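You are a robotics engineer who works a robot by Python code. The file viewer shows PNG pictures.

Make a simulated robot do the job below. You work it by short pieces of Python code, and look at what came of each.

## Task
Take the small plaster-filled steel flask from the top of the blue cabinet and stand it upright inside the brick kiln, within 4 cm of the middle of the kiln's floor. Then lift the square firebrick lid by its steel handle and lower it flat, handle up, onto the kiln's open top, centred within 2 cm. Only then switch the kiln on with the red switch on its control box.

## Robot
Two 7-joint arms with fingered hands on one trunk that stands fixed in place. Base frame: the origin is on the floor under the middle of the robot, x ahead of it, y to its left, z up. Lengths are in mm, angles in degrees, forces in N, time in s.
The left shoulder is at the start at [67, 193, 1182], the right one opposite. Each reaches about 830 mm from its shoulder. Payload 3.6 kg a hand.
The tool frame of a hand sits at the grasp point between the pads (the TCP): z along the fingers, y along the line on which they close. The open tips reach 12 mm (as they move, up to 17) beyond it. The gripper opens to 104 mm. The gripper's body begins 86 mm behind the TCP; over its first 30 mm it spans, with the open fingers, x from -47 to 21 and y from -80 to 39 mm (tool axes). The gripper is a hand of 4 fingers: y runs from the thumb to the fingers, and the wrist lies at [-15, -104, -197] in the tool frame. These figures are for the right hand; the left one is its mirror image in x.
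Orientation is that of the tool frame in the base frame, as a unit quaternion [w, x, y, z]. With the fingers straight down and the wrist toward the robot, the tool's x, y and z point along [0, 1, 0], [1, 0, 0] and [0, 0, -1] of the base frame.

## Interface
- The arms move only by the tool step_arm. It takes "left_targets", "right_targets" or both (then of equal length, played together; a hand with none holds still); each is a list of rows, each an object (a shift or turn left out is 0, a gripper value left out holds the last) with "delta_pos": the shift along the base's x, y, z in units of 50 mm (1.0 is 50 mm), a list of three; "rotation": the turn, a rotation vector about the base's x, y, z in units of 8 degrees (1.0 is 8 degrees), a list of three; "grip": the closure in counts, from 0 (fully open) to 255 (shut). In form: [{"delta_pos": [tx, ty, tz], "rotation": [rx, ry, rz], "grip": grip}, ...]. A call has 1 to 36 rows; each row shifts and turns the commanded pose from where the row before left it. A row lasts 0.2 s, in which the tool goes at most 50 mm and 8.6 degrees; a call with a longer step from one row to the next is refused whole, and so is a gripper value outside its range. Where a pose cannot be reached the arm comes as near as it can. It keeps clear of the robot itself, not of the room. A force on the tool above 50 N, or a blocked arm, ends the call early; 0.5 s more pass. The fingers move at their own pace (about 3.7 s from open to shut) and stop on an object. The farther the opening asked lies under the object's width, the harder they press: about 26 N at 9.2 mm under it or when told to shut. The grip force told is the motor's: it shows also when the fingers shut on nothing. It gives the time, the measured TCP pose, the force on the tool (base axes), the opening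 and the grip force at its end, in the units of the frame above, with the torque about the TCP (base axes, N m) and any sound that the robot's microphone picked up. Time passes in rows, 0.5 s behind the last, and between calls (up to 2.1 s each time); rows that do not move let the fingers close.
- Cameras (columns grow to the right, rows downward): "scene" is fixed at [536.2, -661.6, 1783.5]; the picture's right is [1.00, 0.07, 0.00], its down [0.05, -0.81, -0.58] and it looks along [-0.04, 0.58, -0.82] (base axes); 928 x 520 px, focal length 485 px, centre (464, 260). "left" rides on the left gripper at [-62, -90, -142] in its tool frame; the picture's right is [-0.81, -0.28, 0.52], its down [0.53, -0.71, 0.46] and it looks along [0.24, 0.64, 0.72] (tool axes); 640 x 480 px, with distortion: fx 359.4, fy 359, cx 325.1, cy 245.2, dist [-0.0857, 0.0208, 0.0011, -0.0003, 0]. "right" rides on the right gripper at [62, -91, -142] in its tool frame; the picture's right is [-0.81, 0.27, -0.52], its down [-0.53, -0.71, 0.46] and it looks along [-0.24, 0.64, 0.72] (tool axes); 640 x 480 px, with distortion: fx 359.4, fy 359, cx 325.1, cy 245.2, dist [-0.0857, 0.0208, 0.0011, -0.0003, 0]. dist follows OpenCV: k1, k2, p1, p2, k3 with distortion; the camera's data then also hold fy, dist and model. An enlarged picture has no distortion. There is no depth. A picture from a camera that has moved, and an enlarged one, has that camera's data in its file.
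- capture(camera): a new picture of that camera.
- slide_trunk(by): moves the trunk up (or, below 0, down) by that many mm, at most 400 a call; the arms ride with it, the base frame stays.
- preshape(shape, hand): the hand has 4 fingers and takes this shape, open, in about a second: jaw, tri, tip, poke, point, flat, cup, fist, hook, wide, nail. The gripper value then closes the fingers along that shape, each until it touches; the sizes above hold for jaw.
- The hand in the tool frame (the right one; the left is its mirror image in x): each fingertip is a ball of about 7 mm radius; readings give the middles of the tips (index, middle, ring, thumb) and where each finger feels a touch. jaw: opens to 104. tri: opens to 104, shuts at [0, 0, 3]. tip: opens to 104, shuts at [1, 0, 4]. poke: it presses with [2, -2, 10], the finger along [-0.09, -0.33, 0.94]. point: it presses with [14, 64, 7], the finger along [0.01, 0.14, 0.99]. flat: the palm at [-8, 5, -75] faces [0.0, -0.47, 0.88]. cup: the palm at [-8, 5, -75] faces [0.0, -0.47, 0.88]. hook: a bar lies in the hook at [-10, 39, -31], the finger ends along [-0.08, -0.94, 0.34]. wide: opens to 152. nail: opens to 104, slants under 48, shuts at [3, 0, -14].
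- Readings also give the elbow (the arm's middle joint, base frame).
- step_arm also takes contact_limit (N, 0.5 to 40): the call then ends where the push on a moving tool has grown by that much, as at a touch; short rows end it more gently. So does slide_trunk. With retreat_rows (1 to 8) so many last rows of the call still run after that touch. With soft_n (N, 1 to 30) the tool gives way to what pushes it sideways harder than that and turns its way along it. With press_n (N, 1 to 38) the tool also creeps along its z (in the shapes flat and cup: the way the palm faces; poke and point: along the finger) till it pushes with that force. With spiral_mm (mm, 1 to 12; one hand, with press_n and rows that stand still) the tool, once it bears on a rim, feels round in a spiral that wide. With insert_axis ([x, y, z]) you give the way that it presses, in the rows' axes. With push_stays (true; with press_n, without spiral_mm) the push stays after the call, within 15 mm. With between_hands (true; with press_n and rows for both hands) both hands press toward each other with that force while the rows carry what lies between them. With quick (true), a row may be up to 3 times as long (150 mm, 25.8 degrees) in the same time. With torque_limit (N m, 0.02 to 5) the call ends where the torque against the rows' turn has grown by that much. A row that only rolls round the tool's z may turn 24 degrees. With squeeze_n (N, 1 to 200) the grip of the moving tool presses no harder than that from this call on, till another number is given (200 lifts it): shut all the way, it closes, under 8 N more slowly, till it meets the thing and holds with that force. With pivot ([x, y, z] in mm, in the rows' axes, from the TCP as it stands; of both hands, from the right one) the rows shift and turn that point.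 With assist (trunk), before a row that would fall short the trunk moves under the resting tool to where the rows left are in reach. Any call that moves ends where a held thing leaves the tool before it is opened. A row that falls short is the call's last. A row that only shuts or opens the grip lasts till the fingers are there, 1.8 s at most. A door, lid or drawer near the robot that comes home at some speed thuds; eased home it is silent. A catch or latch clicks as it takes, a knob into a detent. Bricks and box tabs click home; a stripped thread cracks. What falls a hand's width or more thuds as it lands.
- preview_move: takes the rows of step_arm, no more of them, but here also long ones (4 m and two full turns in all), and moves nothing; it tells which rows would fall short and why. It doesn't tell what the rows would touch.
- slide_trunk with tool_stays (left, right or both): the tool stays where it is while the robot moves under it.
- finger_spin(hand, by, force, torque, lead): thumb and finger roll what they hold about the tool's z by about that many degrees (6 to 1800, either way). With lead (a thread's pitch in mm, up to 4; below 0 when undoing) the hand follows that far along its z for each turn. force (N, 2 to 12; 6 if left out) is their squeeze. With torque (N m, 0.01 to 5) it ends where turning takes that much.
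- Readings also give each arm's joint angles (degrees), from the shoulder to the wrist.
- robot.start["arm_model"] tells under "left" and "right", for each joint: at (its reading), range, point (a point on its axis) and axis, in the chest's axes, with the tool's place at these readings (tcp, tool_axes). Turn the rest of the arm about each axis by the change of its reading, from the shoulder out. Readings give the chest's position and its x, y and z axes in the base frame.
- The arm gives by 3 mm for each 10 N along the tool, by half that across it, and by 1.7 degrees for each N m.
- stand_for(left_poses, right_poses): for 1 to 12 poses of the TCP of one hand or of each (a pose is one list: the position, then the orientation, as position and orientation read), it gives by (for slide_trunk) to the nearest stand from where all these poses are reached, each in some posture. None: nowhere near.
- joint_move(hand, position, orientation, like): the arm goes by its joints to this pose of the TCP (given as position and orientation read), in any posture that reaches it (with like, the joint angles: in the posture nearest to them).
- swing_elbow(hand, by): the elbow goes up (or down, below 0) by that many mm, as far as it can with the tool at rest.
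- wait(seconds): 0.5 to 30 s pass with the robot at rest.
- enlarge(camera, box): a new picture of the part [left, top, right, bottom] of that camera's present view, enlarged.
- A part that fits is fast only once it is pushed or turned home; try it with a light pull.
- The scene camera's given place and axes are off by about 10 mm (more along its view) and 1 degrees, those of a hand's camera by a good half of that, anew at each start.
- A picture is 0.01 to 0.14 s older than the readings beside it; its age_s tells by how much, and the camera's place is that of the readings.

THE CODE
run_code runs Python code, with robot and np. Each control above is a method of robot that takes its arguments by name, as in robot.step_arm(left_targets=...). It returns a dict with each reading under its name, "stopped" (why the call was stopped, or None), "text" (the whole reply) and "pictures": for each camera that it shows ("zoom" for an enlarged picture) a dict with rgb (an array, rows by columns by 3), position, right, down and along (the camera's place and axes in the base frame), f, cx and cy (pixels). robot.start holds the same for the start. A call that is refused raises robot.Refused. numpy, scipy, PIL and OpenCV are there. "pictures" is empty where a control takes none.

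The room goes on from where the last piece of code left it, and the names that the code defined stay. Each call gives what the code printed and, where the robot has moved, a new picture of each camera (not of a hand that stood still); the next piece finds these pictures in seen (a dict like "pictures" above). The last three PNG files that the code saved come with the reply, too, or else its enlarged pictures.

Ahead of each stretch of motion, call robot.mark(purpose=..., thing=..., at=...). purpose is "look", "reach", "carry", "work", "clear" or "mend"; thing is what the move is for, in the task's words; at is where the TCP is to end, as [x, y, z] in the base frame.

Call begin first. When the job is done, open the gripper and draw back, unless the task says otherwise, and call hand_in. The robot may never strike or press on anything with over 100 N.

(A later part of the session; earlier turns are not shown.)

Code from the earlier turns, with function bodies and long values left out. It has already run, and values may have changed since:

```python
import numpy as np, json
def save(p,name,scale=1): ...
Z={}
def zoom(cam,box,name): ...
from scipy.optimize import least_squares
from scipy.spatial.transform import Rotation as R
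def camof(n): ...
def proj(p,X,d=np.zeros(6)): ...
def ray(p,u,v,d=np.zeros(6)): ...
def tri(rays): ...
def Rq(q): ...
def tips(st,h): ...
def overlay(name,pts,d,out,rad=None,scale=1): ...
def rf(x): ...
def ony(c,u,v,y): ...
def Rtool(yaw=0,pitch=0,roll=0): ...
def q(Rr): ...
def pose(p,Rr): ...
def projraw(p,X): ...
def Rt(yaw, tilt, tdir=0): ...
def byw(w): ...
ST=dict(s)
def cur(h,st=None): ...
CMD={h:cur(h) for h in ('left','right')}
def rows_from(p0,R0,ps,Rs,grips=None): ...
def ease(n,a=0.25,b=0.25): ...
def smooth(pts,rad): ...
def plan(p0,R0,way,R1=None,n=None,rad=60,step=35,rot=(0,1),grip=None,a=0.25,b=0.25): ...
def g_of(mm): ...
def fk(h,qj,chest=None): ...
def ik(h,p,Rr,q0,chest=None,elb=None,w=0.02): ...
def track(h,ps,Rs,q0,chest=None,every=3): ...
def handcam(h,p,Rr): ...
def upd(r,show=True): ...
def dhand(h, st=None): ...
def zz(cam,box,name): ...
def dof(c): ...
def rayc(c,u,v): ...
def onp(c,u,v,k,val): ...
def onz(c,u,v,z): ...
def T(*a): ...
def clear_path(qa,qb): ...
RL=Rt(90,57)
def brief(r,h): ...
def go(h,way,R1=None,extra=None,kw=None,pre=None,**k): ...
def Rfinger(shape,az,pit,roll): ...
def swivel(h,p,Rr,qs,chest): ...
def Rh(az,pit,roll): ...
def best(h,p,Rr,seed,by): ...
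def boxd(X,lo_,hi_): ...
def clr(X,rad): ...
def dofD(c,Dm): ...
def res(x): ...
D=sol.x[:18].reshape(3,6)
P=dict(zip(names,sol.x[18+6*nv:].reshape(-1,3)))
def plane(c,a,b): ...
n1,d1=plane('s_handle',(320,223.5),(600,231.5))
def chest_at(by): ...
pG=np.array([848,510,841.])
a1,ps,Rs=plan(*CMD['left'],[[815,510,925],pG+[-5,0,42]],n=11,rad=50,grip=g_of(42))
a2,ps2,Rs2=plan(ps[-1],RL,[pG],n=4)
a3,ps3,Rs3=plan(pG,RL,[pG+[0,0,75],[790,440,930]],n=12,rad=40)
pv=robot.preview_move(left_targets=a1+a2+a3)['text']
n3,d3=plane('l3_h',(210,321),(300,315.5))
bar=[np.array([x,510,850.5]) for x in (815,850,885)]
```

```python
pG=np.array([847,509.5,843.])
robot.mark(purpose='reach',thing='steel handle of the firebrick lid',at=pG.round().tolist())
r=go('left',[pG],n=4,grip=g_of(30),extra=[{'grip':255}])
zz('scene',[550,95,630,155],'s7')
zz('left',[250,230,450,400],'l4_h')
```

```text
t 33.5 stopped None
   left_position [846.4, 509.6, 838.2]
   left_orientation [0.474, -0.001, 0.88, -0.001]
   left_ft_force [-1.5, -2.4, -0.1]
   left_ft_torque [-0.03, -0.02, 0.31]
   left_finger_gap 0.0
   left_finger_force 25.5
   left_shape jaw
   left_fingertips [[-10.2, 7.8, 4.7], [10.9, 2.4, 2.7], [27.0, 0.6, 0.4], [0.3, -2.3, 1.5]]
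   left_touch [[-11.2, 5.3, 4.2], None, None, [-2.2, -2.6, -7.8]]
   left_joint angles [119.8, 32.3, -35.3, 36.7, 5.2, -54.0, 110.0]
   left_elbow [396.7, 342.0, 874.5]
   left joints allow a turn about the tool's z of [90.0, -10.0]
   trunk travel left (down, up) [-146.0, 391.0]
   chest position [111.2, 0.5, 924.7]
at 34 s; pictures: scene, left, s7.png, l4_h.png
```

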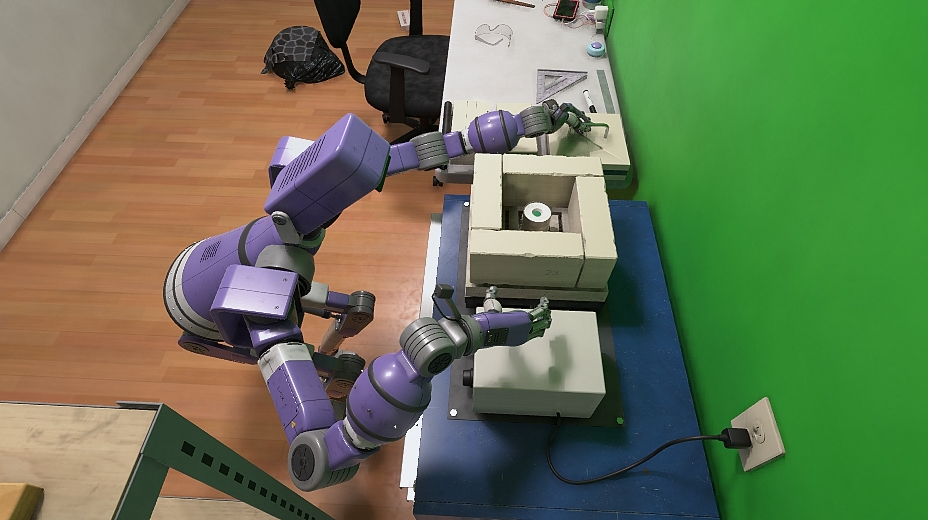

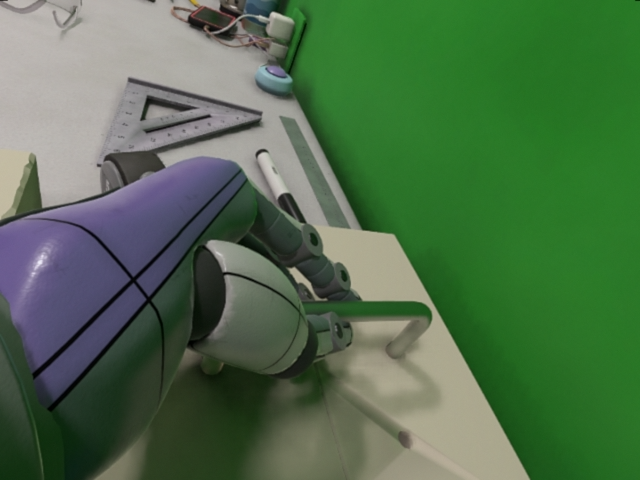

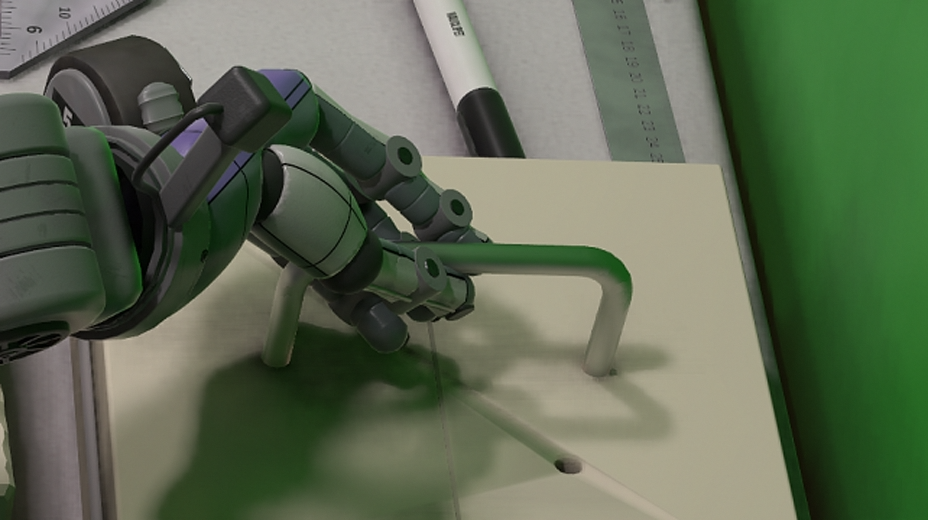

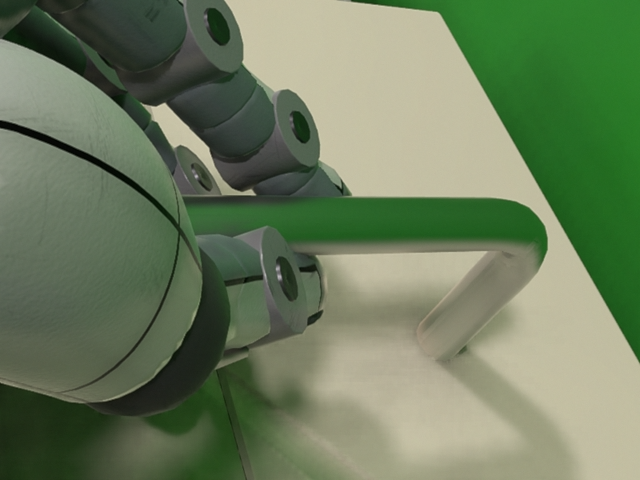

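```python
robot.mark(purpose='carry',thing='firebrick lid',at=[666,71,1090])
r=go('left',[[845,507,880]],n=7,a=0.4,b=0.3)
zz('scene',[530,70,650,190],'s8')
zz('left',[250,230,450,400],'l5_h')
```

```text
t 36.2 stopped None
   left_position [844.7, 506.4, 880.7]
   left_orientation [0.476, 0.001, 0.88, -0.002]
   left_ft_force [-0.9, 1.1, -17.8]
   left_ft_torque [-0.03, -0.04, 0.02]
   left_finger_gap 0.0
   left_finger_force 26.1
   left_shape jaw
   left_fingertips [[-7.2, 6.8, 5.0], [11.3, 2.3, 0.8], [26.6, -1.2, 0.2], [1.0, -0.5, 1.1]]
   left_touch [[-8.2, 5.0, 0.1], None, [30.9, 18.6, -40.1], [-0.5, 0.2, -4.2]]
   left_joint angles [123.8, 32.0, -34.3, 37.5, 5.8, -57.6, 106.5]
   left_elbow [399.2, 345.8, 892.1]
   left joints allow a turn about the tool's z of [90.0, -10.0]
   trunk travel left (down, up) [-146.0, 391.0]
   chest position [110.8, 1.4, 924.6]
at 36 s; pictures: scene, left, s8.png, l5_h.png
```

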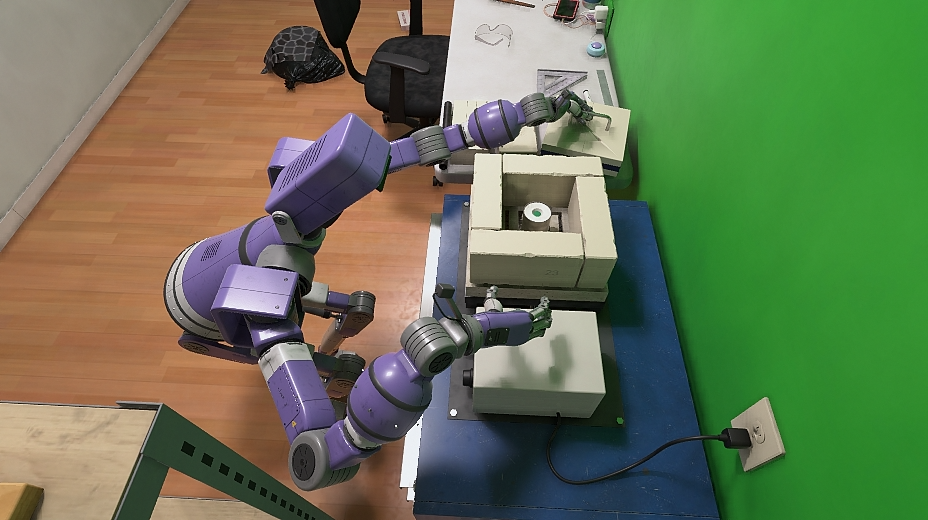

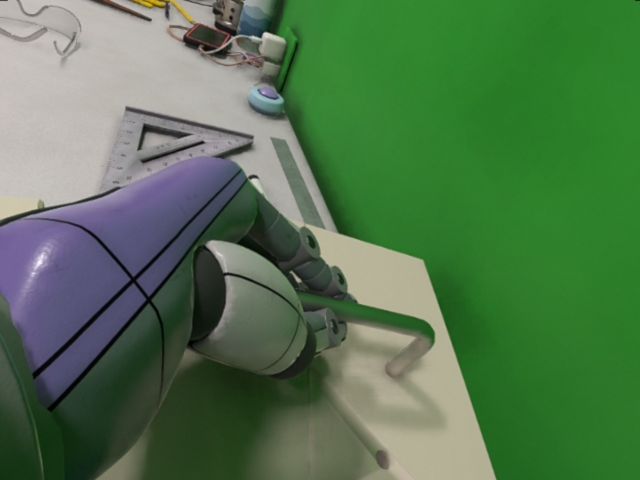

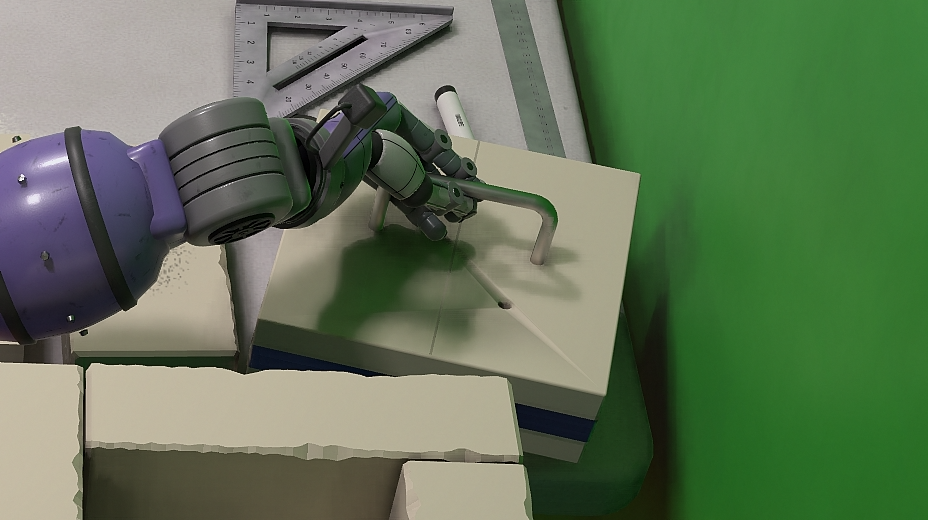

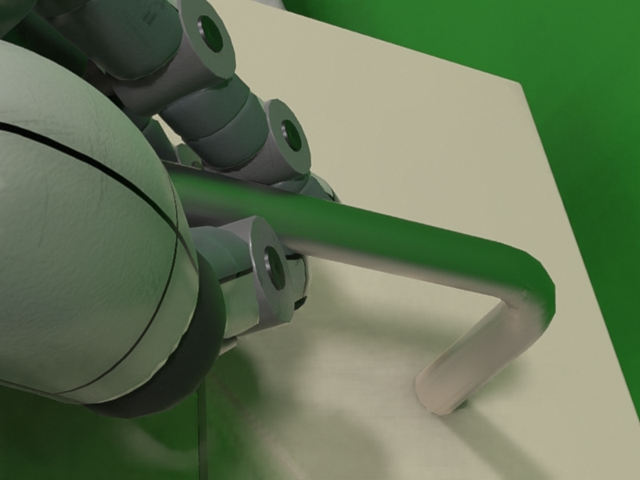

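```python
LM={'FL':[113.3,113.3,0],'FR':[113.3,-113.3,0],'NR':[-113.3,-113.3,0],'NL':[-113.3,113.3,0],'hole':[39.5,-50,0],'legF':[55.3,0,0],'legN':[-55.3,0,0],'FRb':[113.3,-113.3,-64],'NRb':[-113.3,-113.3,-64]}
def lidfit(ob,x0):
    def f(x):
        Rr=R.from_euler('xyz',x[3:],degrees=True)
        return np.concatenate([(proj(Z[c],x[:3]+Rr.apply(LM[k]),dof(c))-[u,v])/Z[c]['f']*np.linalg.norm(x[:3]-Z[c]['position']) for c,k,u,v in ob])
    so=least_squares(f,x0);print('lid',so.x.round(1),'res mm',so.fun.round(1));return so.x
x=lidfit([('s8','FL',640,174),('s8','FR',605,395),('s8','NR',258,319),('s8','hole',504,305),('s8','legF',537,261),('s8','legN',376,227),('s8','FRb',579,461),('l5_h','FL',521,84),('l5_h','legF',440,392)],[845,506,840,0,0,-15])
Rl=R.from_euler('xyz',x[3:],degrees=True);print({k:(x[:3]+Rl.apply(v)).round().tolist() for k,v in LM.items()})
print('offset from tcp',x[:3]-cur('left')[0])
for dyaw in (-x[5],-x[5]-90):
    RP=R.from_euler('z',dyaw,degrees=True)*RL
    print('dyaw',dyaw)
    _,ps,Rs=plan(*CMD['left'],[[838,500,930],[780,440,945]]);ql=track('left',ps,Rs,ST['left_joint angles'],every=20)
    for d in (100,190): ql=track('left',[ps[-1]+[0,0,d]],Rs[-1:],ql,chest_at(-270+d))
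    _,ps,Rs=plan(ps[-1]+[0,0,190],RL,[[666,71,1125],[666,71,1090]],RP);ql=track('left',ps,Rs,ql,chest_at(-80))
```

```text
lid [ 8.441e+02  5.053e+02  8.481e+02  7.000e-01  1.800e+00 -1.370e+01] res mm [ 0.4  0.2  1.4 -1.  -0.5 -0.4  0.1 -0.3  0.2  0.  -1.5  0.1 -0.3  2.8
  0.7 -1.  -0.4 -0.9]
{'FL': [981.0, 589.0, 846.0], 'FR': [927.0, 368.0, 843.0], 'NR': [707.0, 422.0, 850.0], 'NL': [761.0, 642.0, 853.0], 'hole': [871.0, 447.0, 846.0], 'legF': [898.0, 492.0, 846.0], 'legN': [790.0, 518.0, 850.0], 'FRb': [926.0, 370.0, 779.0], 'NRb': [705.0, 423.0, 786.0]}
offset from tcp [ -0.61143845  -1.10756663 -32.56215918]
dyaw 13.653222237933647
[843. 505. 892.] [125.  32. -34.  38.   6. -59. 106.] 0.0 elbow [400. 345. 896.] wrist [669. 400. 987.]
[780. 440. 945.] [118.  39. -32.  73.   8. -85. 110.] 0.0 elbow [377. 377. 868.] wrist [ 606.  336. 1040.]
[ 780.  440. 1045.] [115.  36. -35.  65.   7. -80. 110.] 0.0 elbow [365. 362. 982.] wrist [ 606.  336. 1140.]
[ 780.  440. 1135.] [113.  33. -36.  57.   6. -76. 110.] 0.0 elbow [ 356.  348. 1085.] wrist [ 606.  336. 1230.]
[ 779.  436. 1135.] [113.  33. -37.  58.   6. -77. 110.] 0.0 elbow [ 356.  348. 1083.] wrist [ 605.  331. 1230.]
[ 760.  376. 1133.] [110.  31. -38.  69.   3. -89. 116.] 0.0 elbow [ 361.  337. 1068.] wrist [ 591.  264. 1228.]
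[ 730.  279. 1131.] [ 109.   23.  -42.   79.   -3. -106.  124.] 0.0 elbow [ 377.  297. 1058.] wrist [ 568.  158. 1225.]
[ 700.  182. 1128.] [ 103.    4.  -33.   80.  -28. -115.  117.] 0.0 elbow [ 389.  197. 1028.] wrist [ 545.   52. 1223.]
[ 672.   90. 1119.] [  99.  -17.  -25.   74.  -53. -115.  115.] 0.0 elbow [ 367.   90. 1015.] wrist [ 525.  -49. 1214.]
[ 666.   71. 1090.] [  96.  -20.  -26.   73.  -56. -115.  118.] 0.0 elbow [356.  76. 999.] wrist [ 522.  -72. 1185.]
dyaw -76.34677776206635
[843. 505. 892.] [125.  32. -34.  38.   6. -59. 106.] 0.0 elbow [400. 345. 896.] wrist [669. 400. 987.]
[780. 440. 945.] [118.  39. -32.  73.   8. -85. 110.] 0.0 elbow [377. 377. 868.] wrist [ 606.  336. 1040.]
[ 780.  440. 1045.] [115.  36. -35.  65.   7. -80. 110.] 0.0 elbow [365. 362. 982.] wrist [ 606.  336. 1140.]
[ 780.  440. 1135.] [113.  33. -36.  57.   6. -76. 110.] 0.0 elbow [ 356.  348. 1085.] wrist [ 606.  336. 1230.]
[ 779.  436. 1135.] [112.  33. -36.  58.   7. -77. 109.] 0.0 elbow [ 355.  350. 1082.] wrist [ 604.  334. 1230.]
[ 760.  376. 1133.] [106.  37. -34.  74.  16. -80. 105.] 0.0 elbow [ 341.  368. 1058.] wrist [ 568.  312. 1228.]
[ 730.  279. 1131.] [101.  39. -31.  89.  29. -79.  99.] 0.0 elbow [ 330.  377. 1037.] wrist [ 528.  282. 1225.]
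[ 700.  182. 1128.] [ 99.  37. -31.  96.  41. -77.  91.] 0.0 elbow [ 333.  369. 1026.] wrist [ 510.  251. 1223.]
[ 672.   90. 1119.] [ 98.  32. -31.  97.  52. -73.  82.] 0.0 elbow [ 345.  346. 1017.] wrist [ 513.  215. 1214.]
[ 666.   71. 1090.] [ 95.  31. -31.  95.  57. -68.  74.] 0.0 elbow [ 340.  343. 1001.] wrist [ 523.  215. 1185.]
at 36 s; pictures: none, as the robot has not moved
```

```python
RP=R.from_euler('z',-76.3,degrees=True)*RL
off=x[:3]-cur('left')[0];Rl0=Rl
ca,ps,Rs=plan(*CMD['left'],[[835,495,960],[770,420,1135],[670,70,1125]],RP,n=32,rad=[40,110],rot=(0.25,0.97),a=0.2,b=0.25)
cor=np.array([[sx*113.3,sy*113.3,-64] for sx in (-1,1) for sy in (-1,1)])
for p,Rr in list(zip(ps,Rs))[::2]:
    dR=Rr*RL.inv();c=p+dR.apply(off+Rl0.apply(cor));print(p.round(),'x',c[:,0].min().round(),c[:,0].max().round(),'ymin',c[:,1].min().round(),'zmin',c[:,2].min().round())
ql=track('left',ps,Rs,ST['left_joint angles'],every=4)
print(max(np.linalg.norm(r_['delta_pos'])*50 for r_ in ca),max(np.linalg.norm(r_['rotation'])*8 for r_ in ca))
print(robot.preview_move(left_targets=ca+[{'delta_pos':[0,0,-0.45]}]*2)['text'])
```

```text
[845. 507. 882.] x 706.0 979.0 ymin 370.0 zmin 780.0
[843. 504. 897.] x 704.0 977.0 ymin 368.0 zmin 796.0
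[839. 500. 928.] x 700.0 973.0 ymin 363.0 zmin 827.0
[829. 489. 973.] x 690.0 964.0 ymin 352.0 zmin 871.0
[ 814.  471. 1017.] x 675.0 948.0 ymin 334.0 zmin 916.0
[ 797.  451. 1060.] x 649.0 941.0 ymin 306.0 zmin 959.0
[ 780.  423. 1098.] x 624.0 932.0 ymin 269.0 zmin 996.0
[ 762.  383. 1122.] x 601.0 919.0 ymin 225.0 zmin 1021.0
[ 746.  336. 1131.] x 584.0 904.0 ymin 177.0 zmin 1030.0
[ 732.  288. 1131.] x 573.0 888.0 ymin 132.0 zmin 1030.0
[ 718.  239. 1130.] x 565.0 869.0 ymin 89.0 zmin 1028.0
[ 705.  191. 1128.] x 560.0 846.0 ymin 50.0 zmin 1027.0
[ 691.  144. 1127.] x 559.0 821.0 ymin 15.0 zmin 1026.0
[ 681.  108. 1126.] x 560.0 800.0 ymin -10.0 zmin 1025.0
[ 674.   84. 1125.] x 560.0 787.0 ymin -27.0 zmin 1024.0
[ 670.   72. 1125.] x 557.0 783.0 ymin -39.0 zmin 1024.0
[845. 507. 882.] [124.  32. -34.  37.   5. -57. 107.] 0.0 elbow [400. 344. 893.] wrist [671. 402. 977.]
[839. 500. 928.] [129.  31. -34.  38.   6. -62. 104.] 0.0 elbow [402. 342. 915.] wrist [ 665.  395. 1023.]
[ 814.  471. 1017.] [136.  30. -35.  44.   6. -74. 100.] 0.0 elbow [401. 338. 951.] wrist [ 640.  366. 1112.]
[ 780.  423. 1098.] [142.  32. -30.  51.  19. -81.  85.] 0.0 elbow [390. 348. 980.] wrist [ 585.  368. 1193.]
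[ 746.  336. 1131.] [142.  31. -25.  62.  31. -89.  78.] 0.0 elbow [391. 346. 981.] wrist [ 544.  341. 1226.]
[ 718.  239. 1130.] [138.  28. -22.  72.  42. -94.  75.] 0.0 elbow [401. 333. 965.] wrist [ 526.  304. 1225.]
[ 691.  144. 1127.] [137.  22. -19.  75.  51. -95.  72.] 0.0 elbow [415. 305. 958.] wrist [ 526.  261. 1222.]
[ 674.   84. 1125.] [136.  18. -19.  75.  55. -95.  70.] 0.0 elbow [423. 280. 957.] wrist [ 531.  228. 1220.]
[ 670.   70. 1125.] [136.  17. -20.  77.  55. -95.  72.] 0.0 elbow [425. 274. 956.] wrist [ 527.  214. 1220.]
25.170322642876226 4.2709207948502765
every row is in reach
left fingertips at the last pose, as now bent (base frame): [[679.0, 62.0, 1083.0], [672.0, 75.0, 1070.0], [665.0, 83.0, 1057.0], [670.0, 69.0, 1078.0]]
at 36 s; pictures: scene
```

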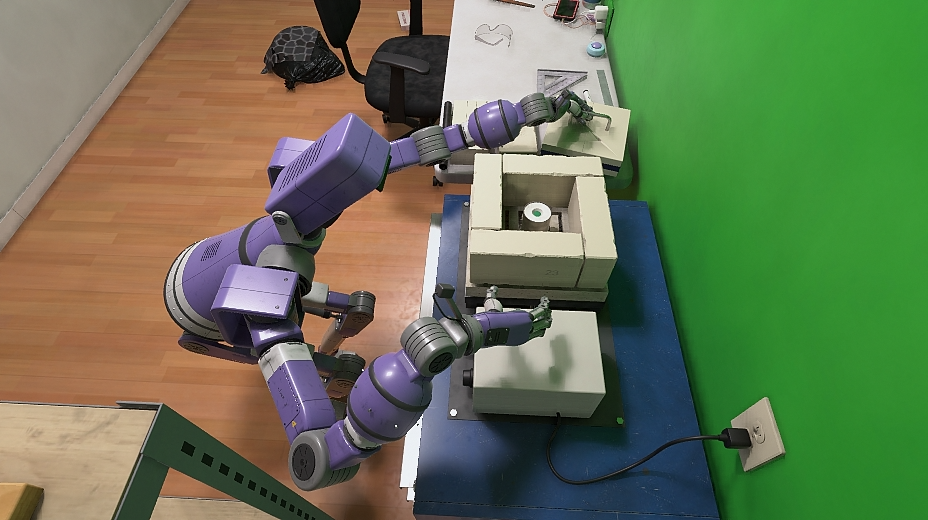

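```python
r=go('left',[[836,498,928],[790,450,932]],n=9,rad=35,a=0.35,b=0.35)
if not r['stopped'] and r['left_ft_force'][2]<-14:
    z0=cur('left')[0]
    r=upd(robot.slide_trunk(by=200,tool_stays='right'))
    CMD['left']=(cur('left')[0],RL)
```

```text
t 39.0 stopped None
   left_position [790.7, 449.3, 932.2]
   left_orientation [0.477, 0.0, 0.879, -0.003]
   left_ft_force [-0.1, -0.4, -18.7]
   left_ft_torque [-0.03, 0.0, 0.02]
   left_finger_gap 0.0
   left_finger_force 25.9
   left_shape jaw
   left_fingertips [[-7.2, 6.8, 5.0], [11.3, 2.3, 0.8], [27.0, -2.7, -2.1], [1.0, -0.5, 1.1]]
   left_touch [[-8.7, 4.8, 0.5], None, [32.1, 20.4, -39.9], [-0.7, -0.4, -4.5]]
   left_joint angles [117.9, 39.4, -34.5, 69.6, 9.3, -81.3, 110.7]
   left_elbow [373.7, 376.2, 870.6]
   left joints allow a turn about the tool's z of [90.0, -50.0]
   trunk travel left (down, up) [-146.0, 391.0]
   chest position [110.6, 1.3, 925.0]
time: 42.6
left_position: [791.3, 448.7, 1129.7]
left_orientation: [0.477, 0.001, 0.879, -0.001]
left_ft_force: [-0.7, 0.0, -18.5]
left_ft_torque: [-0.03, -0.01, 0.0]
left_finger_gap: 0.0
left_finger_force: 25.5
left_shape: jaw
left_fingertips: [[-7.2, 6.8, 5.0], [11.3, 2.3, 0.8], [27.0, -2.7, -2.1], [1.0, -0.5, 1.1]]
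left_touch: [[-7.9, 5.0, -0.2], -, [32.1, 19.8, -40.0], [0.4, 0.1, -3.3]]
left_joint angles: [108.8, 19.2, -4.8, 50.3, -18.4, -69.5, 94.5]
left_elbow: [371.8, 291.7, 1075.4]
right_position: [616.8, -188.6, 1006.7]
right_orientation: [-0.305, 0.688, 0.526, 0.397]
right_ft_force: [-0.4, -1.1, 0.3]
right_ft_torque: [0.03, -0.03, -0.01]
right_finger_gap: 81.0
right_finger_force: 0.0
right_shape: jaw
right_fingertips: [[5.8, 45.8, 4.0], [-10.7, 45.1, 4.6], [-28.4, 45.7, -0.2], [-0.3, -48.2, 3.4]]
right_joint angles: [87.6, 65.1, -50.2, 104.3, -100.3, 34.5, -110.3]
right_elbow: [212.9, -469.2, 1044.7]
trunk travel left (down, up): [-346.0, 191.0]
chest position: [64.1, 0.9, 1123.2]
chest axes: [[0.8485, -0.0005, -0.5292], [0.0, 1.0, -0.0009], [0.5292, 0.0007, 0.8485]]
at 43 s; pictures: scene, left
```

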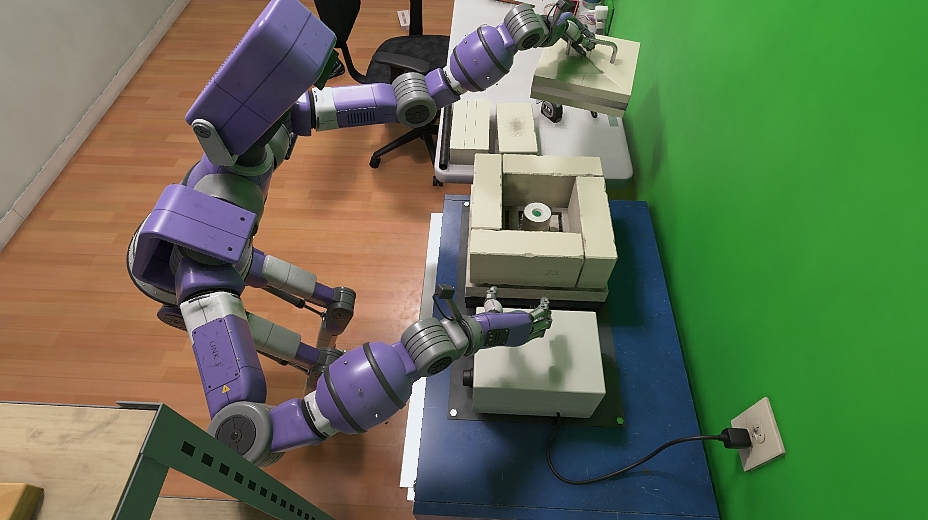

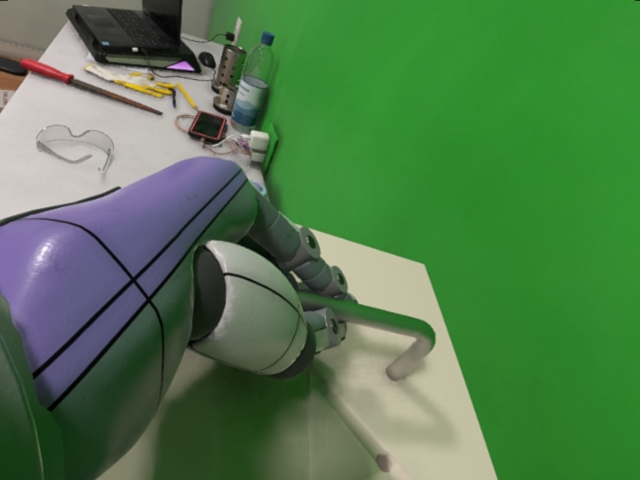

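```python
zz('scene',[515,0,655,125],'s9')
RP=R.from_euler('z',-76,degrees=True)*RL
ca,ps,Rs=plan(*CMD['left'],[[700,170,1128],[670,71,1118]],RP,n=22,rad=80,rot=(0,0.97),a=0.3,b=0.35)
ql=track('left',np.r_[ps,[ps[-1]-[0,0,35]]],Rs+Rs[-1:],ST['left_joint angles'],every=4)
pv=robot.preview_move(left_targets=ca+[{'delta_pos':[0,0,-0.4]}]*2)['text'];print(pv)
if 'fall short' not in pv:
    r=upd(robot.step_arm(left_targets=ca),False);brief(r,'left');CMD['left']=(ps[-1],RP) if not r['stopped'] else cur('left')
    zz('scene',[455,100,635,290],'s10')
    zz('right',[0,130,300,480],'r5')
    zz('left',[260,170,640,480],'l6')
```

```text
[ 791.  447. 1130.] [109.  19.  -5.  51. -18. -70.  95.] 0.0 elbow [ 376.  293. 1072.] wrist [ 616.  343. 1224.]
[ 776.  401. 1129.] [102.  19.  -3.  66. -10. -75.  86.] 0.0 elbow [ 369.  293. 1037.] wrist [ 586.  328. 1224.]
[ 744.  304. 1129.] [ 94.  17.  -1.  84.   7. -82.  74.] 0.0 elbow [ 358.  286. 1000.] wrist [ 541.  300. 1224.]
[ 711.  202. 1128.] [ 91.  14.  -0.  92.  22. -87.  65.] 0.0 elbow [357. 269. 984.] wrist [ 520.  272. 1222.]
[ 683.  112. 1122.] [ 91.  10.  -2.  92.  34. -89.  57.] 0.0 elbow [360. 244. 979.] wrist [ 525.  239. 1217.]
[ 671.   73. 1118.] [ 91.   7.  -3.  92.  37. -89.  56.] 0.0 elbow [361. 230. 976.] wrist [ 527.  216. 1213.]
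[ 670.   71. 1083.] [ 85.   7.  -3.  94.  37. -86.  54.] 0.0 elbow [347. 229. 951.] wrist [ 527.  214. 1178.]
every row is in reach
left fingertips at the last pose, as now bent (base frame): [[678.0, 65.0, 1084.0], [670.0, 77.0, 1070.0], [663.0, 87.0, 1058.0], [669.0, 71.0, 1078.0]]
t 47.9 stopped None
   left_position [669.1, 71.4, 1120.1]
   left_orientation [0.373, 0.541, 0.694, -0.293]
   left_ft_force [0.2, -0.5, -17.5]
   left_ft_torque [0.0, 0.02, 0.01]
   left_finger_gap 0.0
   left_finger_force 26.1
   left_shape jaw
   left_fingertips [[-7.2, 6.8, 5.0], [11.3, 2.3, 0.8], [27.0, -2.7, -2.1], [0.7, 0.2, -0.3]]
   left_touch [[-7.9, 4.9, -0.1], None, [31.6, 19.8, -40.3], [-0.1, 1.1, -3.7]]
   left_joint angles [91.4, 12.0, -8.6, 92.5, 41.7, -86.2, 60.1]
   left_elbow [358.1, 252.5, 982.6]
   left joints allow a turn about the tool's z of [110.0, -100.0]
   trunk travel left (down, up) [-346.0, 191.0]
   chest position [63.8, -0.2, 1124.0]
at 48 s; pictures: scene, left, s10.png, r5.png, l6.png
```

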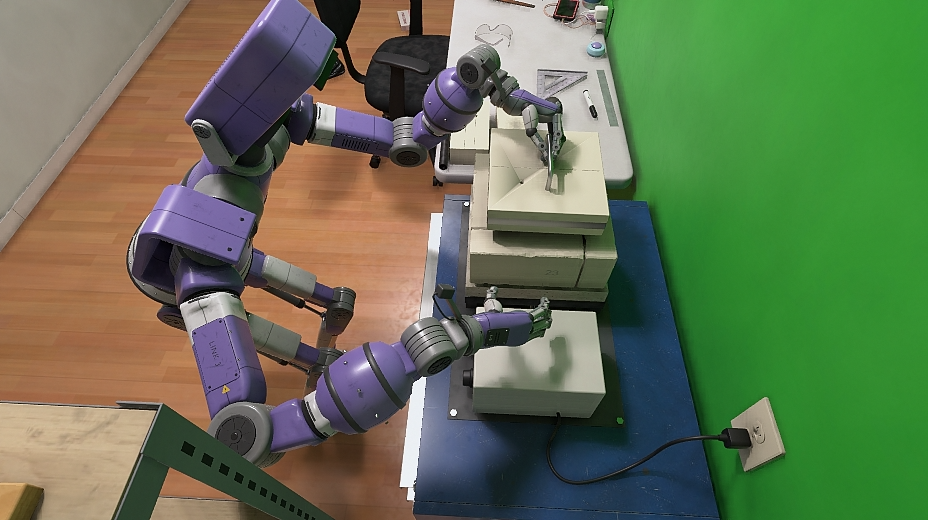

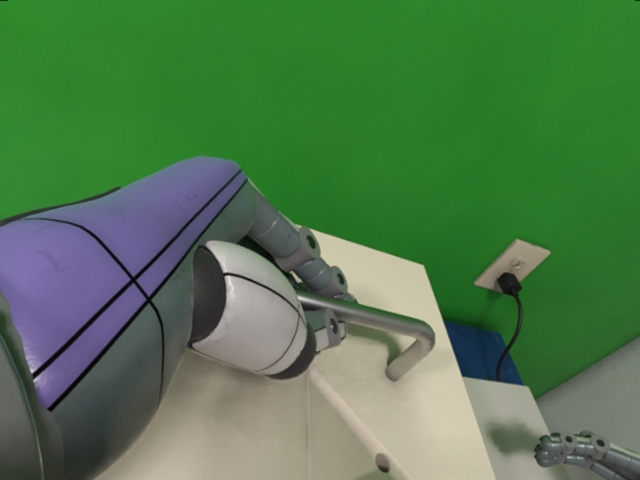

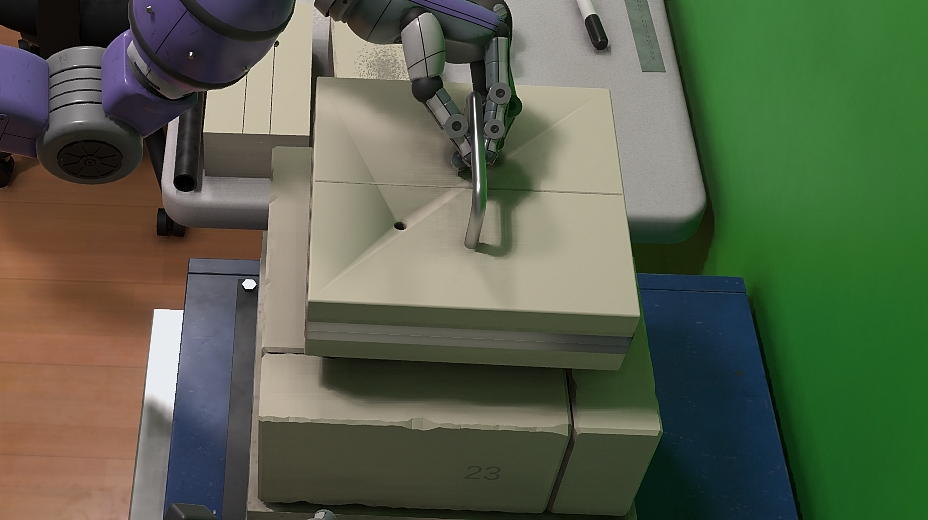

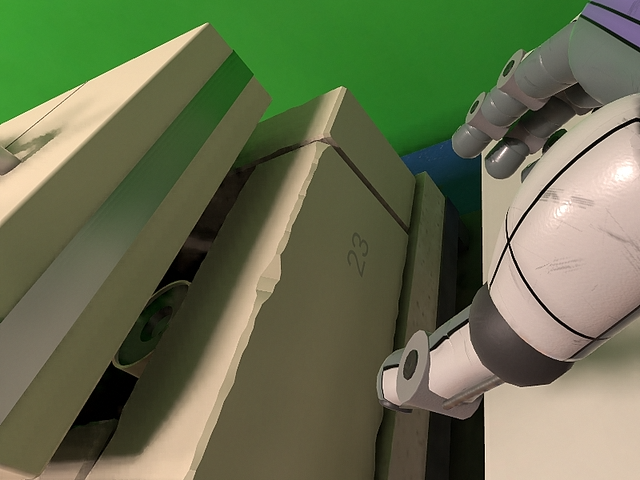

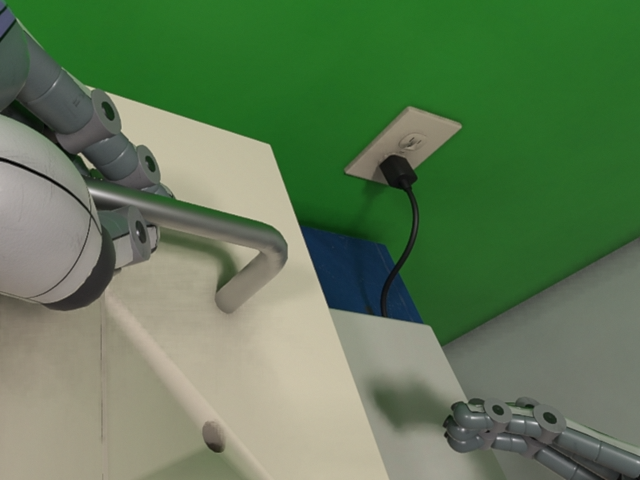

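```python
LM['FLb']=[113.3,113.3,-64]
np.set_printoptions(suppress=True)
x=lidfit([('s10','FL',640,317),('s10','FR',307,301),('s10','NR',317,78),('s10','NL',610,89),('s10','hole',400,226),('s10','legF',471,244),('s10','FRb',305,354),('s10','FLb',621,370),('r5','FL',208,22),('r5','FLb',271,101),('r5','FRb',40,476),('l6','FL',270,145),('l6','hole',213,436),('l6','legF',228,300)],[669,71,1087,0,0,-90])
Rl=R.from_euler('xyz',x[3:],degrees=True);print((x[:3]+Rl.apply(cor)).round(1),'bottom centre',(x[:3]+Rl.apply([0,0,-64])).round(1))
print('kiln centre',np.mean([P[k] for k in ('LB_far_out','FB_out_right','RB_near_out','NB_left_out')],axis=0), proj(Z['r5'],P['FB_out_right'],dof('r5')))
```

```text
lid [ 669.3   71.7 1085.6   -0.3    2.   -91. ] res mm [-1.6 -1.1 -0.  -1.4  1.  -1.2 -0.7 -0.  -0.9 -1.3 -1.4  0.1 -1.1  1.
 -3.7  1.1 -0.8  0.9  0.9 -0.3  1.3 -1.9  1.9 -0.6  0.4 -1.6 -0.3 -0.1]
[[ 557.8  189.2 1026.2]
 [ 784.3  185.2 1025.2]
 [ 553.7  -37.3 1018.2]
 [ 780.3  -41.2 1017.2]] bottom centre [ 669.    74.  1021.7]
kiln centre [668.91990542  71.83447322 989.87334698] [341.57951373  86.91696639]
at 48 s; pictures: none, as the robot has not moved
```

```python
RP2=R.from_euler('z',1,degrees=True)*RP
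p0_=CMD['left'][0]
dz=np.cumsum([4,5,5,5,4,3,2,2,2,2,2,2]);fr=np.minimum(1,dz/20)
ps=[p0_+[0,-2*f_,-d_] for d_,f_ in zip(dz,fr)];Rs=[R.from_euler('z',f_,degrees=True)*RP for f_ in fr]
robot.mark(purpose='carry',thing='firebrick lid',at=[669,70,1086])
r=upd(robot.step_arm(left_targets=rows_from(p0_,RP,ps,Rs),contact_limit=16),False);brief(r,'left')
CMD['left']=(cur('left')[0],RP2)
zz('right',[0,130,300,480],'r6')
```

```text
t 50.8 stopped None
   left_position [668.2, 69.7, 1087.3]
   left_orientation [0.378, 0.536, 0.697, -0.29]
   left_ft_force [2.3, -1.0, -2.5]
   left_ft_torque [0.01, 0.02, -0.05]
   left_finger_gap 0.0
   left_finger_force 26.2
   left_shape jaw
   left_fingertips [[-7.2, 5.8, 4.4], [11.3, 2.3, 0.8], [27.0, -2.7, -2.1], [0.7, 2.9, 0.6]]
   left_touch [[-6.6, 7.8, -11.2], None, [31.0, 20.3, -41.1], [-0.6, 1.6, -3.0]]
   left_joint angles [86.0, 12.0, -8.8, 95.3, 40.2, -83.0, 59.8]
   left_elbow [341.4, 255.0, 956.1]
   left joints allow a turn about the tool's z of [110.0, -100.0]
   trunk travel left (down, up) [-346.0, 191.0]
   chest position [63.7, -0.0, 1124.3]
at 51 s; pictures: scene, left, r6.png
```

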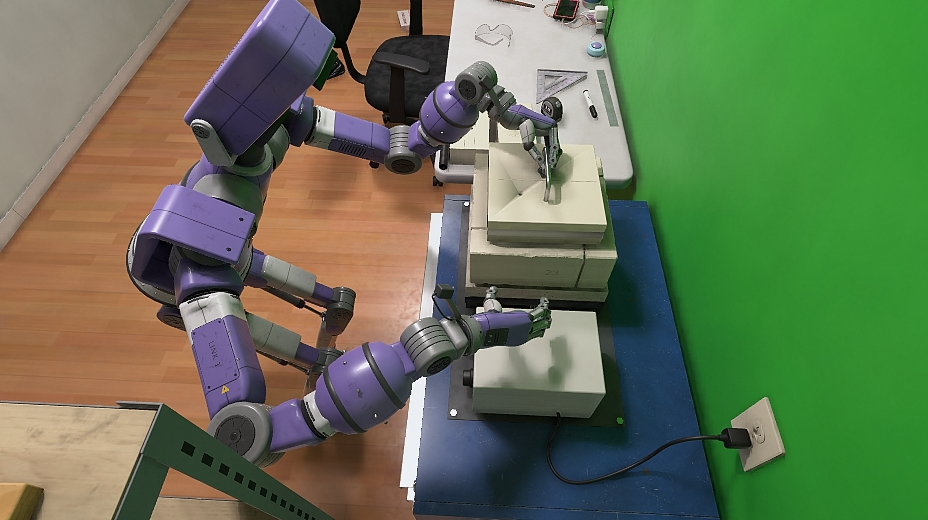

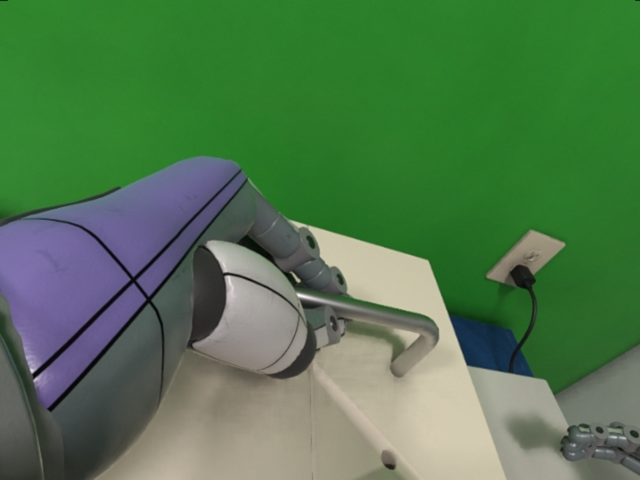

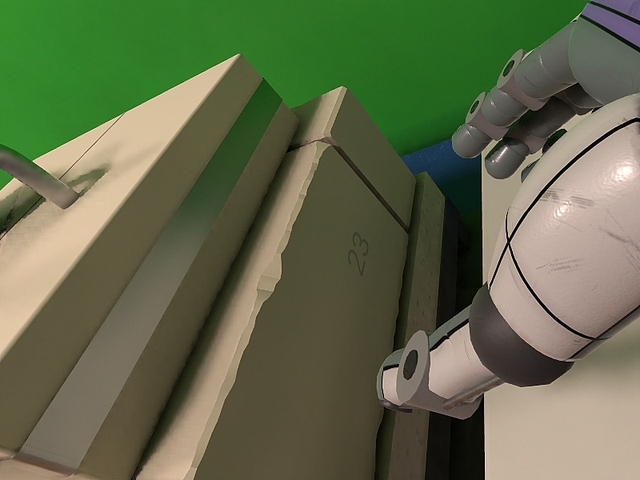

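```python
Z['s_raw']=seen['scene']
x=lidfit([('s_raw','FL',607,225),('s_raw','FR',488,220),('s_raw','NR',490,143),('s_raw','NL',594,146),('r6','FL',240,53),('r6','FLb',299,120),('r6','legF',66,198)],[669,71,1054,0,0,-90])
assert np.hypot(x[0]-669,x[1]-71.8)<8
robot.mark(purpose='clear',thing='firebrick lid',at=[560,300,1160])
r=upd(robot.step_arm(left_targets=[{'delta_pos':[0,0,0.02],'grip':g_of(52)}]*4+[{'grip':g_of(56)}]),False);brief(r,'left')
```

```text
lid [ 668.9   66.7 1057.1   -0.6   -0.8  -90. ] res mm [-0.8 -0.4 -0.1 -0.3 -0.1 -1.8 -0.9  0.3 -1.5 -1.9  0.8  0.8  2.1  0.2]
t 55.6 stopped None
   left_position [667.5, 69.9, 1084.7]
   left_orientation [0.378, 0.537, 0.696, -0.289]
   left_ft_force [0.4, -0.9, 0.7]
   left_ft_torque [0.04, -0.02, 0.0]
   left_finger_gap 55.7
   left_finger_force 0.0
   left_shape jaw
   left_fingertips [[-6.1, 34.7, 5.1], [11.4, 35.1, 4.3], [27.5, 35.1, -0.1], [-0.5, -35.3, 2.4]]
   left_touch [None, None, [31.0, 35.9, 8.1], None]
   left_joint angles [85.7, 11.9, -8.8, 95.1, 40.1, -82.7, 59.6]
   left_elbow [341.1, 253.0, 957.4]
   left joints allow a turn about the tool's z of [110.0, -100.0]
   trunk travel left (down, up) [-346.0, 190.0]
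   chest position [63.2, -0.0, 1124.2]
at 56 s; pictures: scene, left
```

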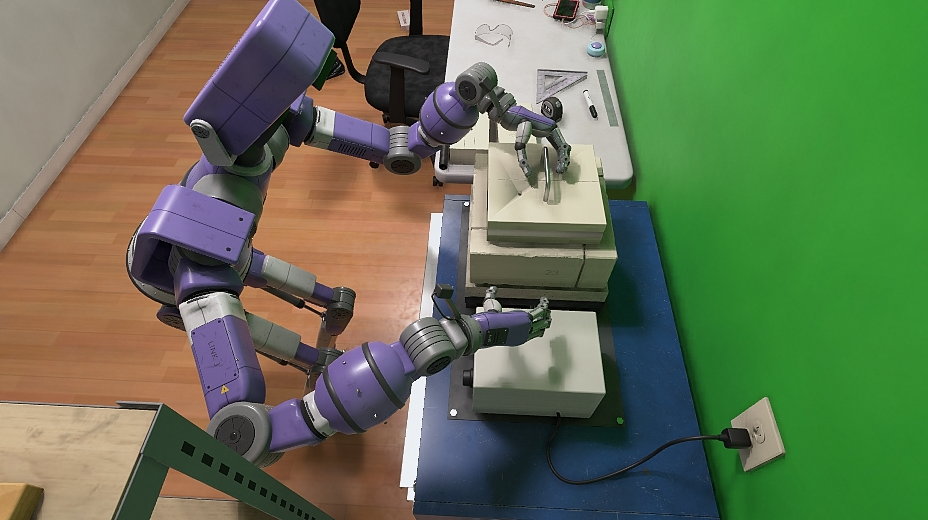

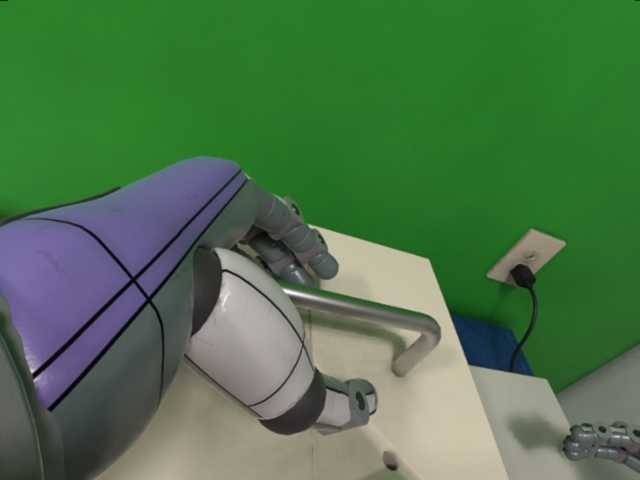

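```python
CMD['left']=(cur('left')[0],RP2)
tgt=[580,230,1170]
rows,_,_=plan(*CMD['left'],[[668,74,1165],tgt],n=11,rad=35)
pv=robot.preview_move(left_targets=rows)['text'];print(pv);assert 'fall short' not in pv
robot.mark(purpose='clear',thing='firebrick lid',at=tgt)
r=go('left',[[668,74,1165],tgt],n=11,rad=35,grip=0)
zz('scene',[455,125,635,295],'s11')
zz('right',[0,130,300,480],'r7')
zz('left',[150,120,640,480],'l7')
```

```text
every row is in reach
left fingertips at the last pose, as now bent (base frame): [[617.0, 231.0, 1173.0], [614.0, 241.0, 1160.0], [611.0, 252.0, 1148.0], [547.0, 217.0, 1169.0]]
t 58.1 stopped None
   left_position [583.1, 229.7, 1172.1]
   left_orientation [0.378, 0.536, 0.696, -0.291]
   left_ft_force [-0.3, -0.6, -0.6]
   left_ft_torque [0.0, 0.02, -0.02]
   left_finger_gap 97.2
   left_finger_force 0.0
   left_shape jaw
   left_fingertips [[-6.1, 56.4, 2.7], [10.9, 59.8, 5.2], [27.0, 59.7, -0.2], [0.1, -58.6, 0.9]]
   left_joint angles [90.6, 30.5, 6.9, 101.1, 61.2, -100.3, 58.3]
   left_elbow [324.5, 355.7, 999.2]
   left joints allow a turn about the tool's z of [120.0, -110.0]
   trunk travel left (down, up) [-346.0, 190.0]
   chest position [63.2, 0.1, 1124.1]
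at 59 s; pictures: scene, left, s11.png, r7.png, l7.png
```

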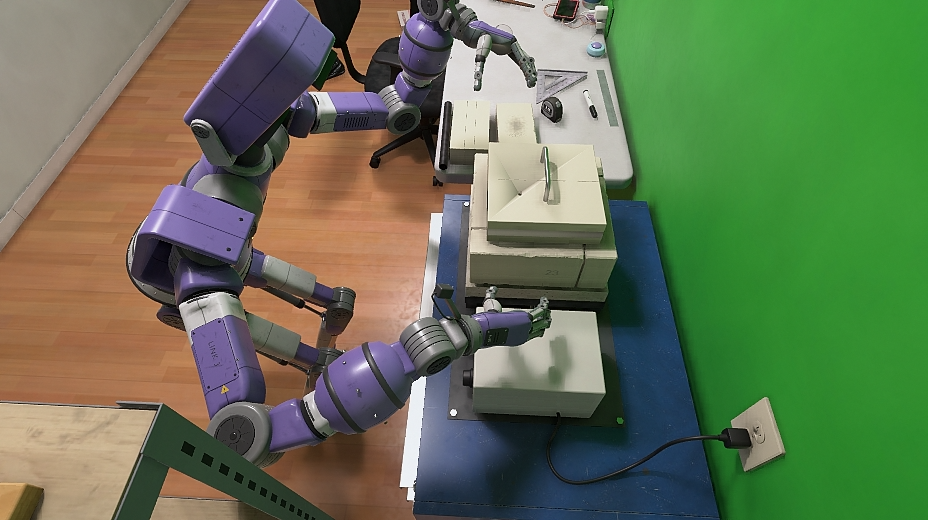

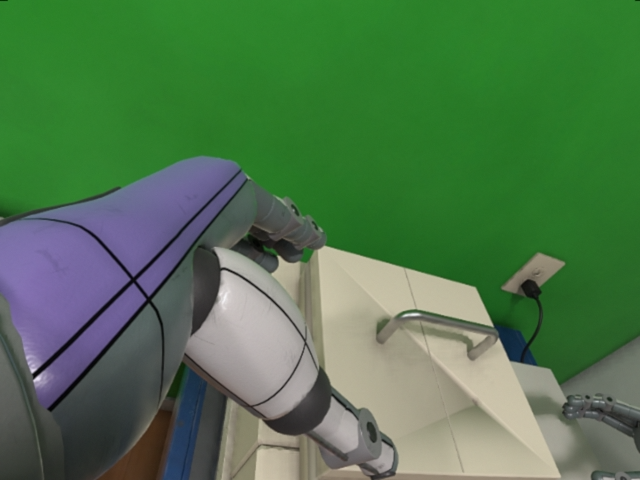

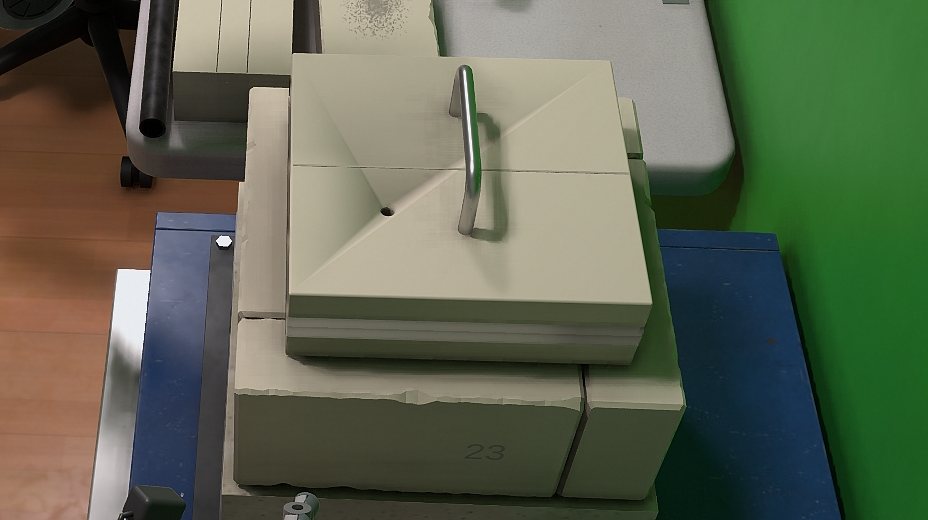

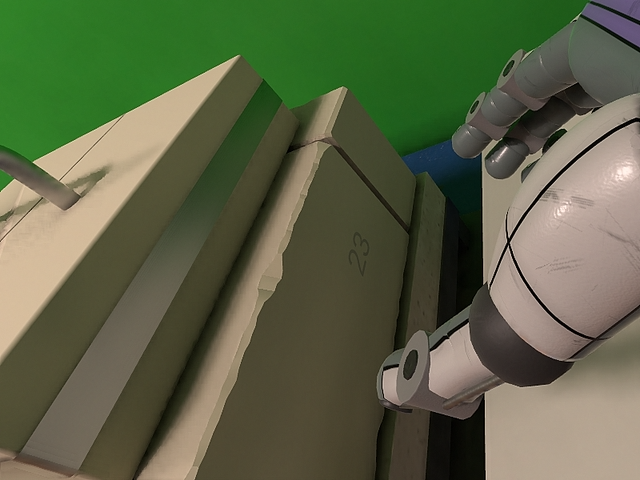

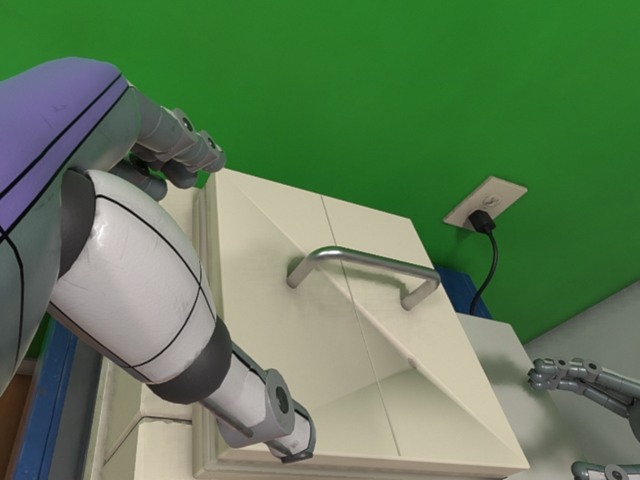

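```python
x=lidfit([('s11','FL',652,304),('s11','FR',288,294),('s11','NR',292,54),('s11','NL',611,61),('s11','hole',387,212),('s11','FRb',286,355),('s11','FLb',631,365),('r7','FL',240,54),('r7','FLb',299,121),('l7','FL',410,219),('l7','FR',529,467),('l7','NR',218,457)],[669,71,1054,0,0,-90])
print('lid bottom edge',onz('s11',286,355,990),onz('s11',631,365,990),'kiln edge',onz('s11',235,390,990),onz('s11',685,405,990))
assert np.hypot(x[0]-669,x[1]-71.8)<8
robot.mark(purpose='reach',thing='red switch',at=[510,-196,850])
r=upd(robot.preshape(shape='point',hand='right'),False);brief(r,'right')
zz('scene',[420,270,570,360],'s12')
```

```text
lid [ 667.1   71.2 1051.2    0.7   -1.7  -89.3] res mm [-1.4 -3.2  0.3 -0.6 -0.8  4.5 -3.6  2.2 -1.3 -0.2  0.2  1.9 -1.4 -0.6
 -4.   1.7 -0.5  2.1  0.5 -0.3 -2.   0.9  4.5 -7.1]
lid bottom edge [555.71802369 -43.61241462 990.        ] [784.31437851 -41.68893712 990.        ] kiln edge [522.92919883 -74.21749104 990.        ] [815.56898391 -73.09766389 990.        ]
t 60.3 stopped None
   right_position [616.4, -190.2, 1008.2]
   right_orientation [-0.305, 0.688, 0.526, 0.397]
   right_ft_force [0.2, -0.1, -0.2]
   right_ft_torque [-0.01, -0.01, 0.0]
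   right_finger_gap 0.1
   right_finger_force 0.1
   right_shape point
   right_fingertips [[14.1, 64.7, -1.6], [-8.9, -8.1, -52.2], [-24.8, -10.2, -59.6], [17.8, 32.1, -27.4]]
   right_joint angles [87.7, 65.0, -50.2, 104.4, -100.5, 34.6, -110.1]
   right_elbow [215.5, -465.5, 1045.4]
   trunk travel left (down, up) [-346.0, 190.0]
   chest position [63.2, -0.0, 1124.1]
at 60 s; pictures: scene, right, s12.png
```

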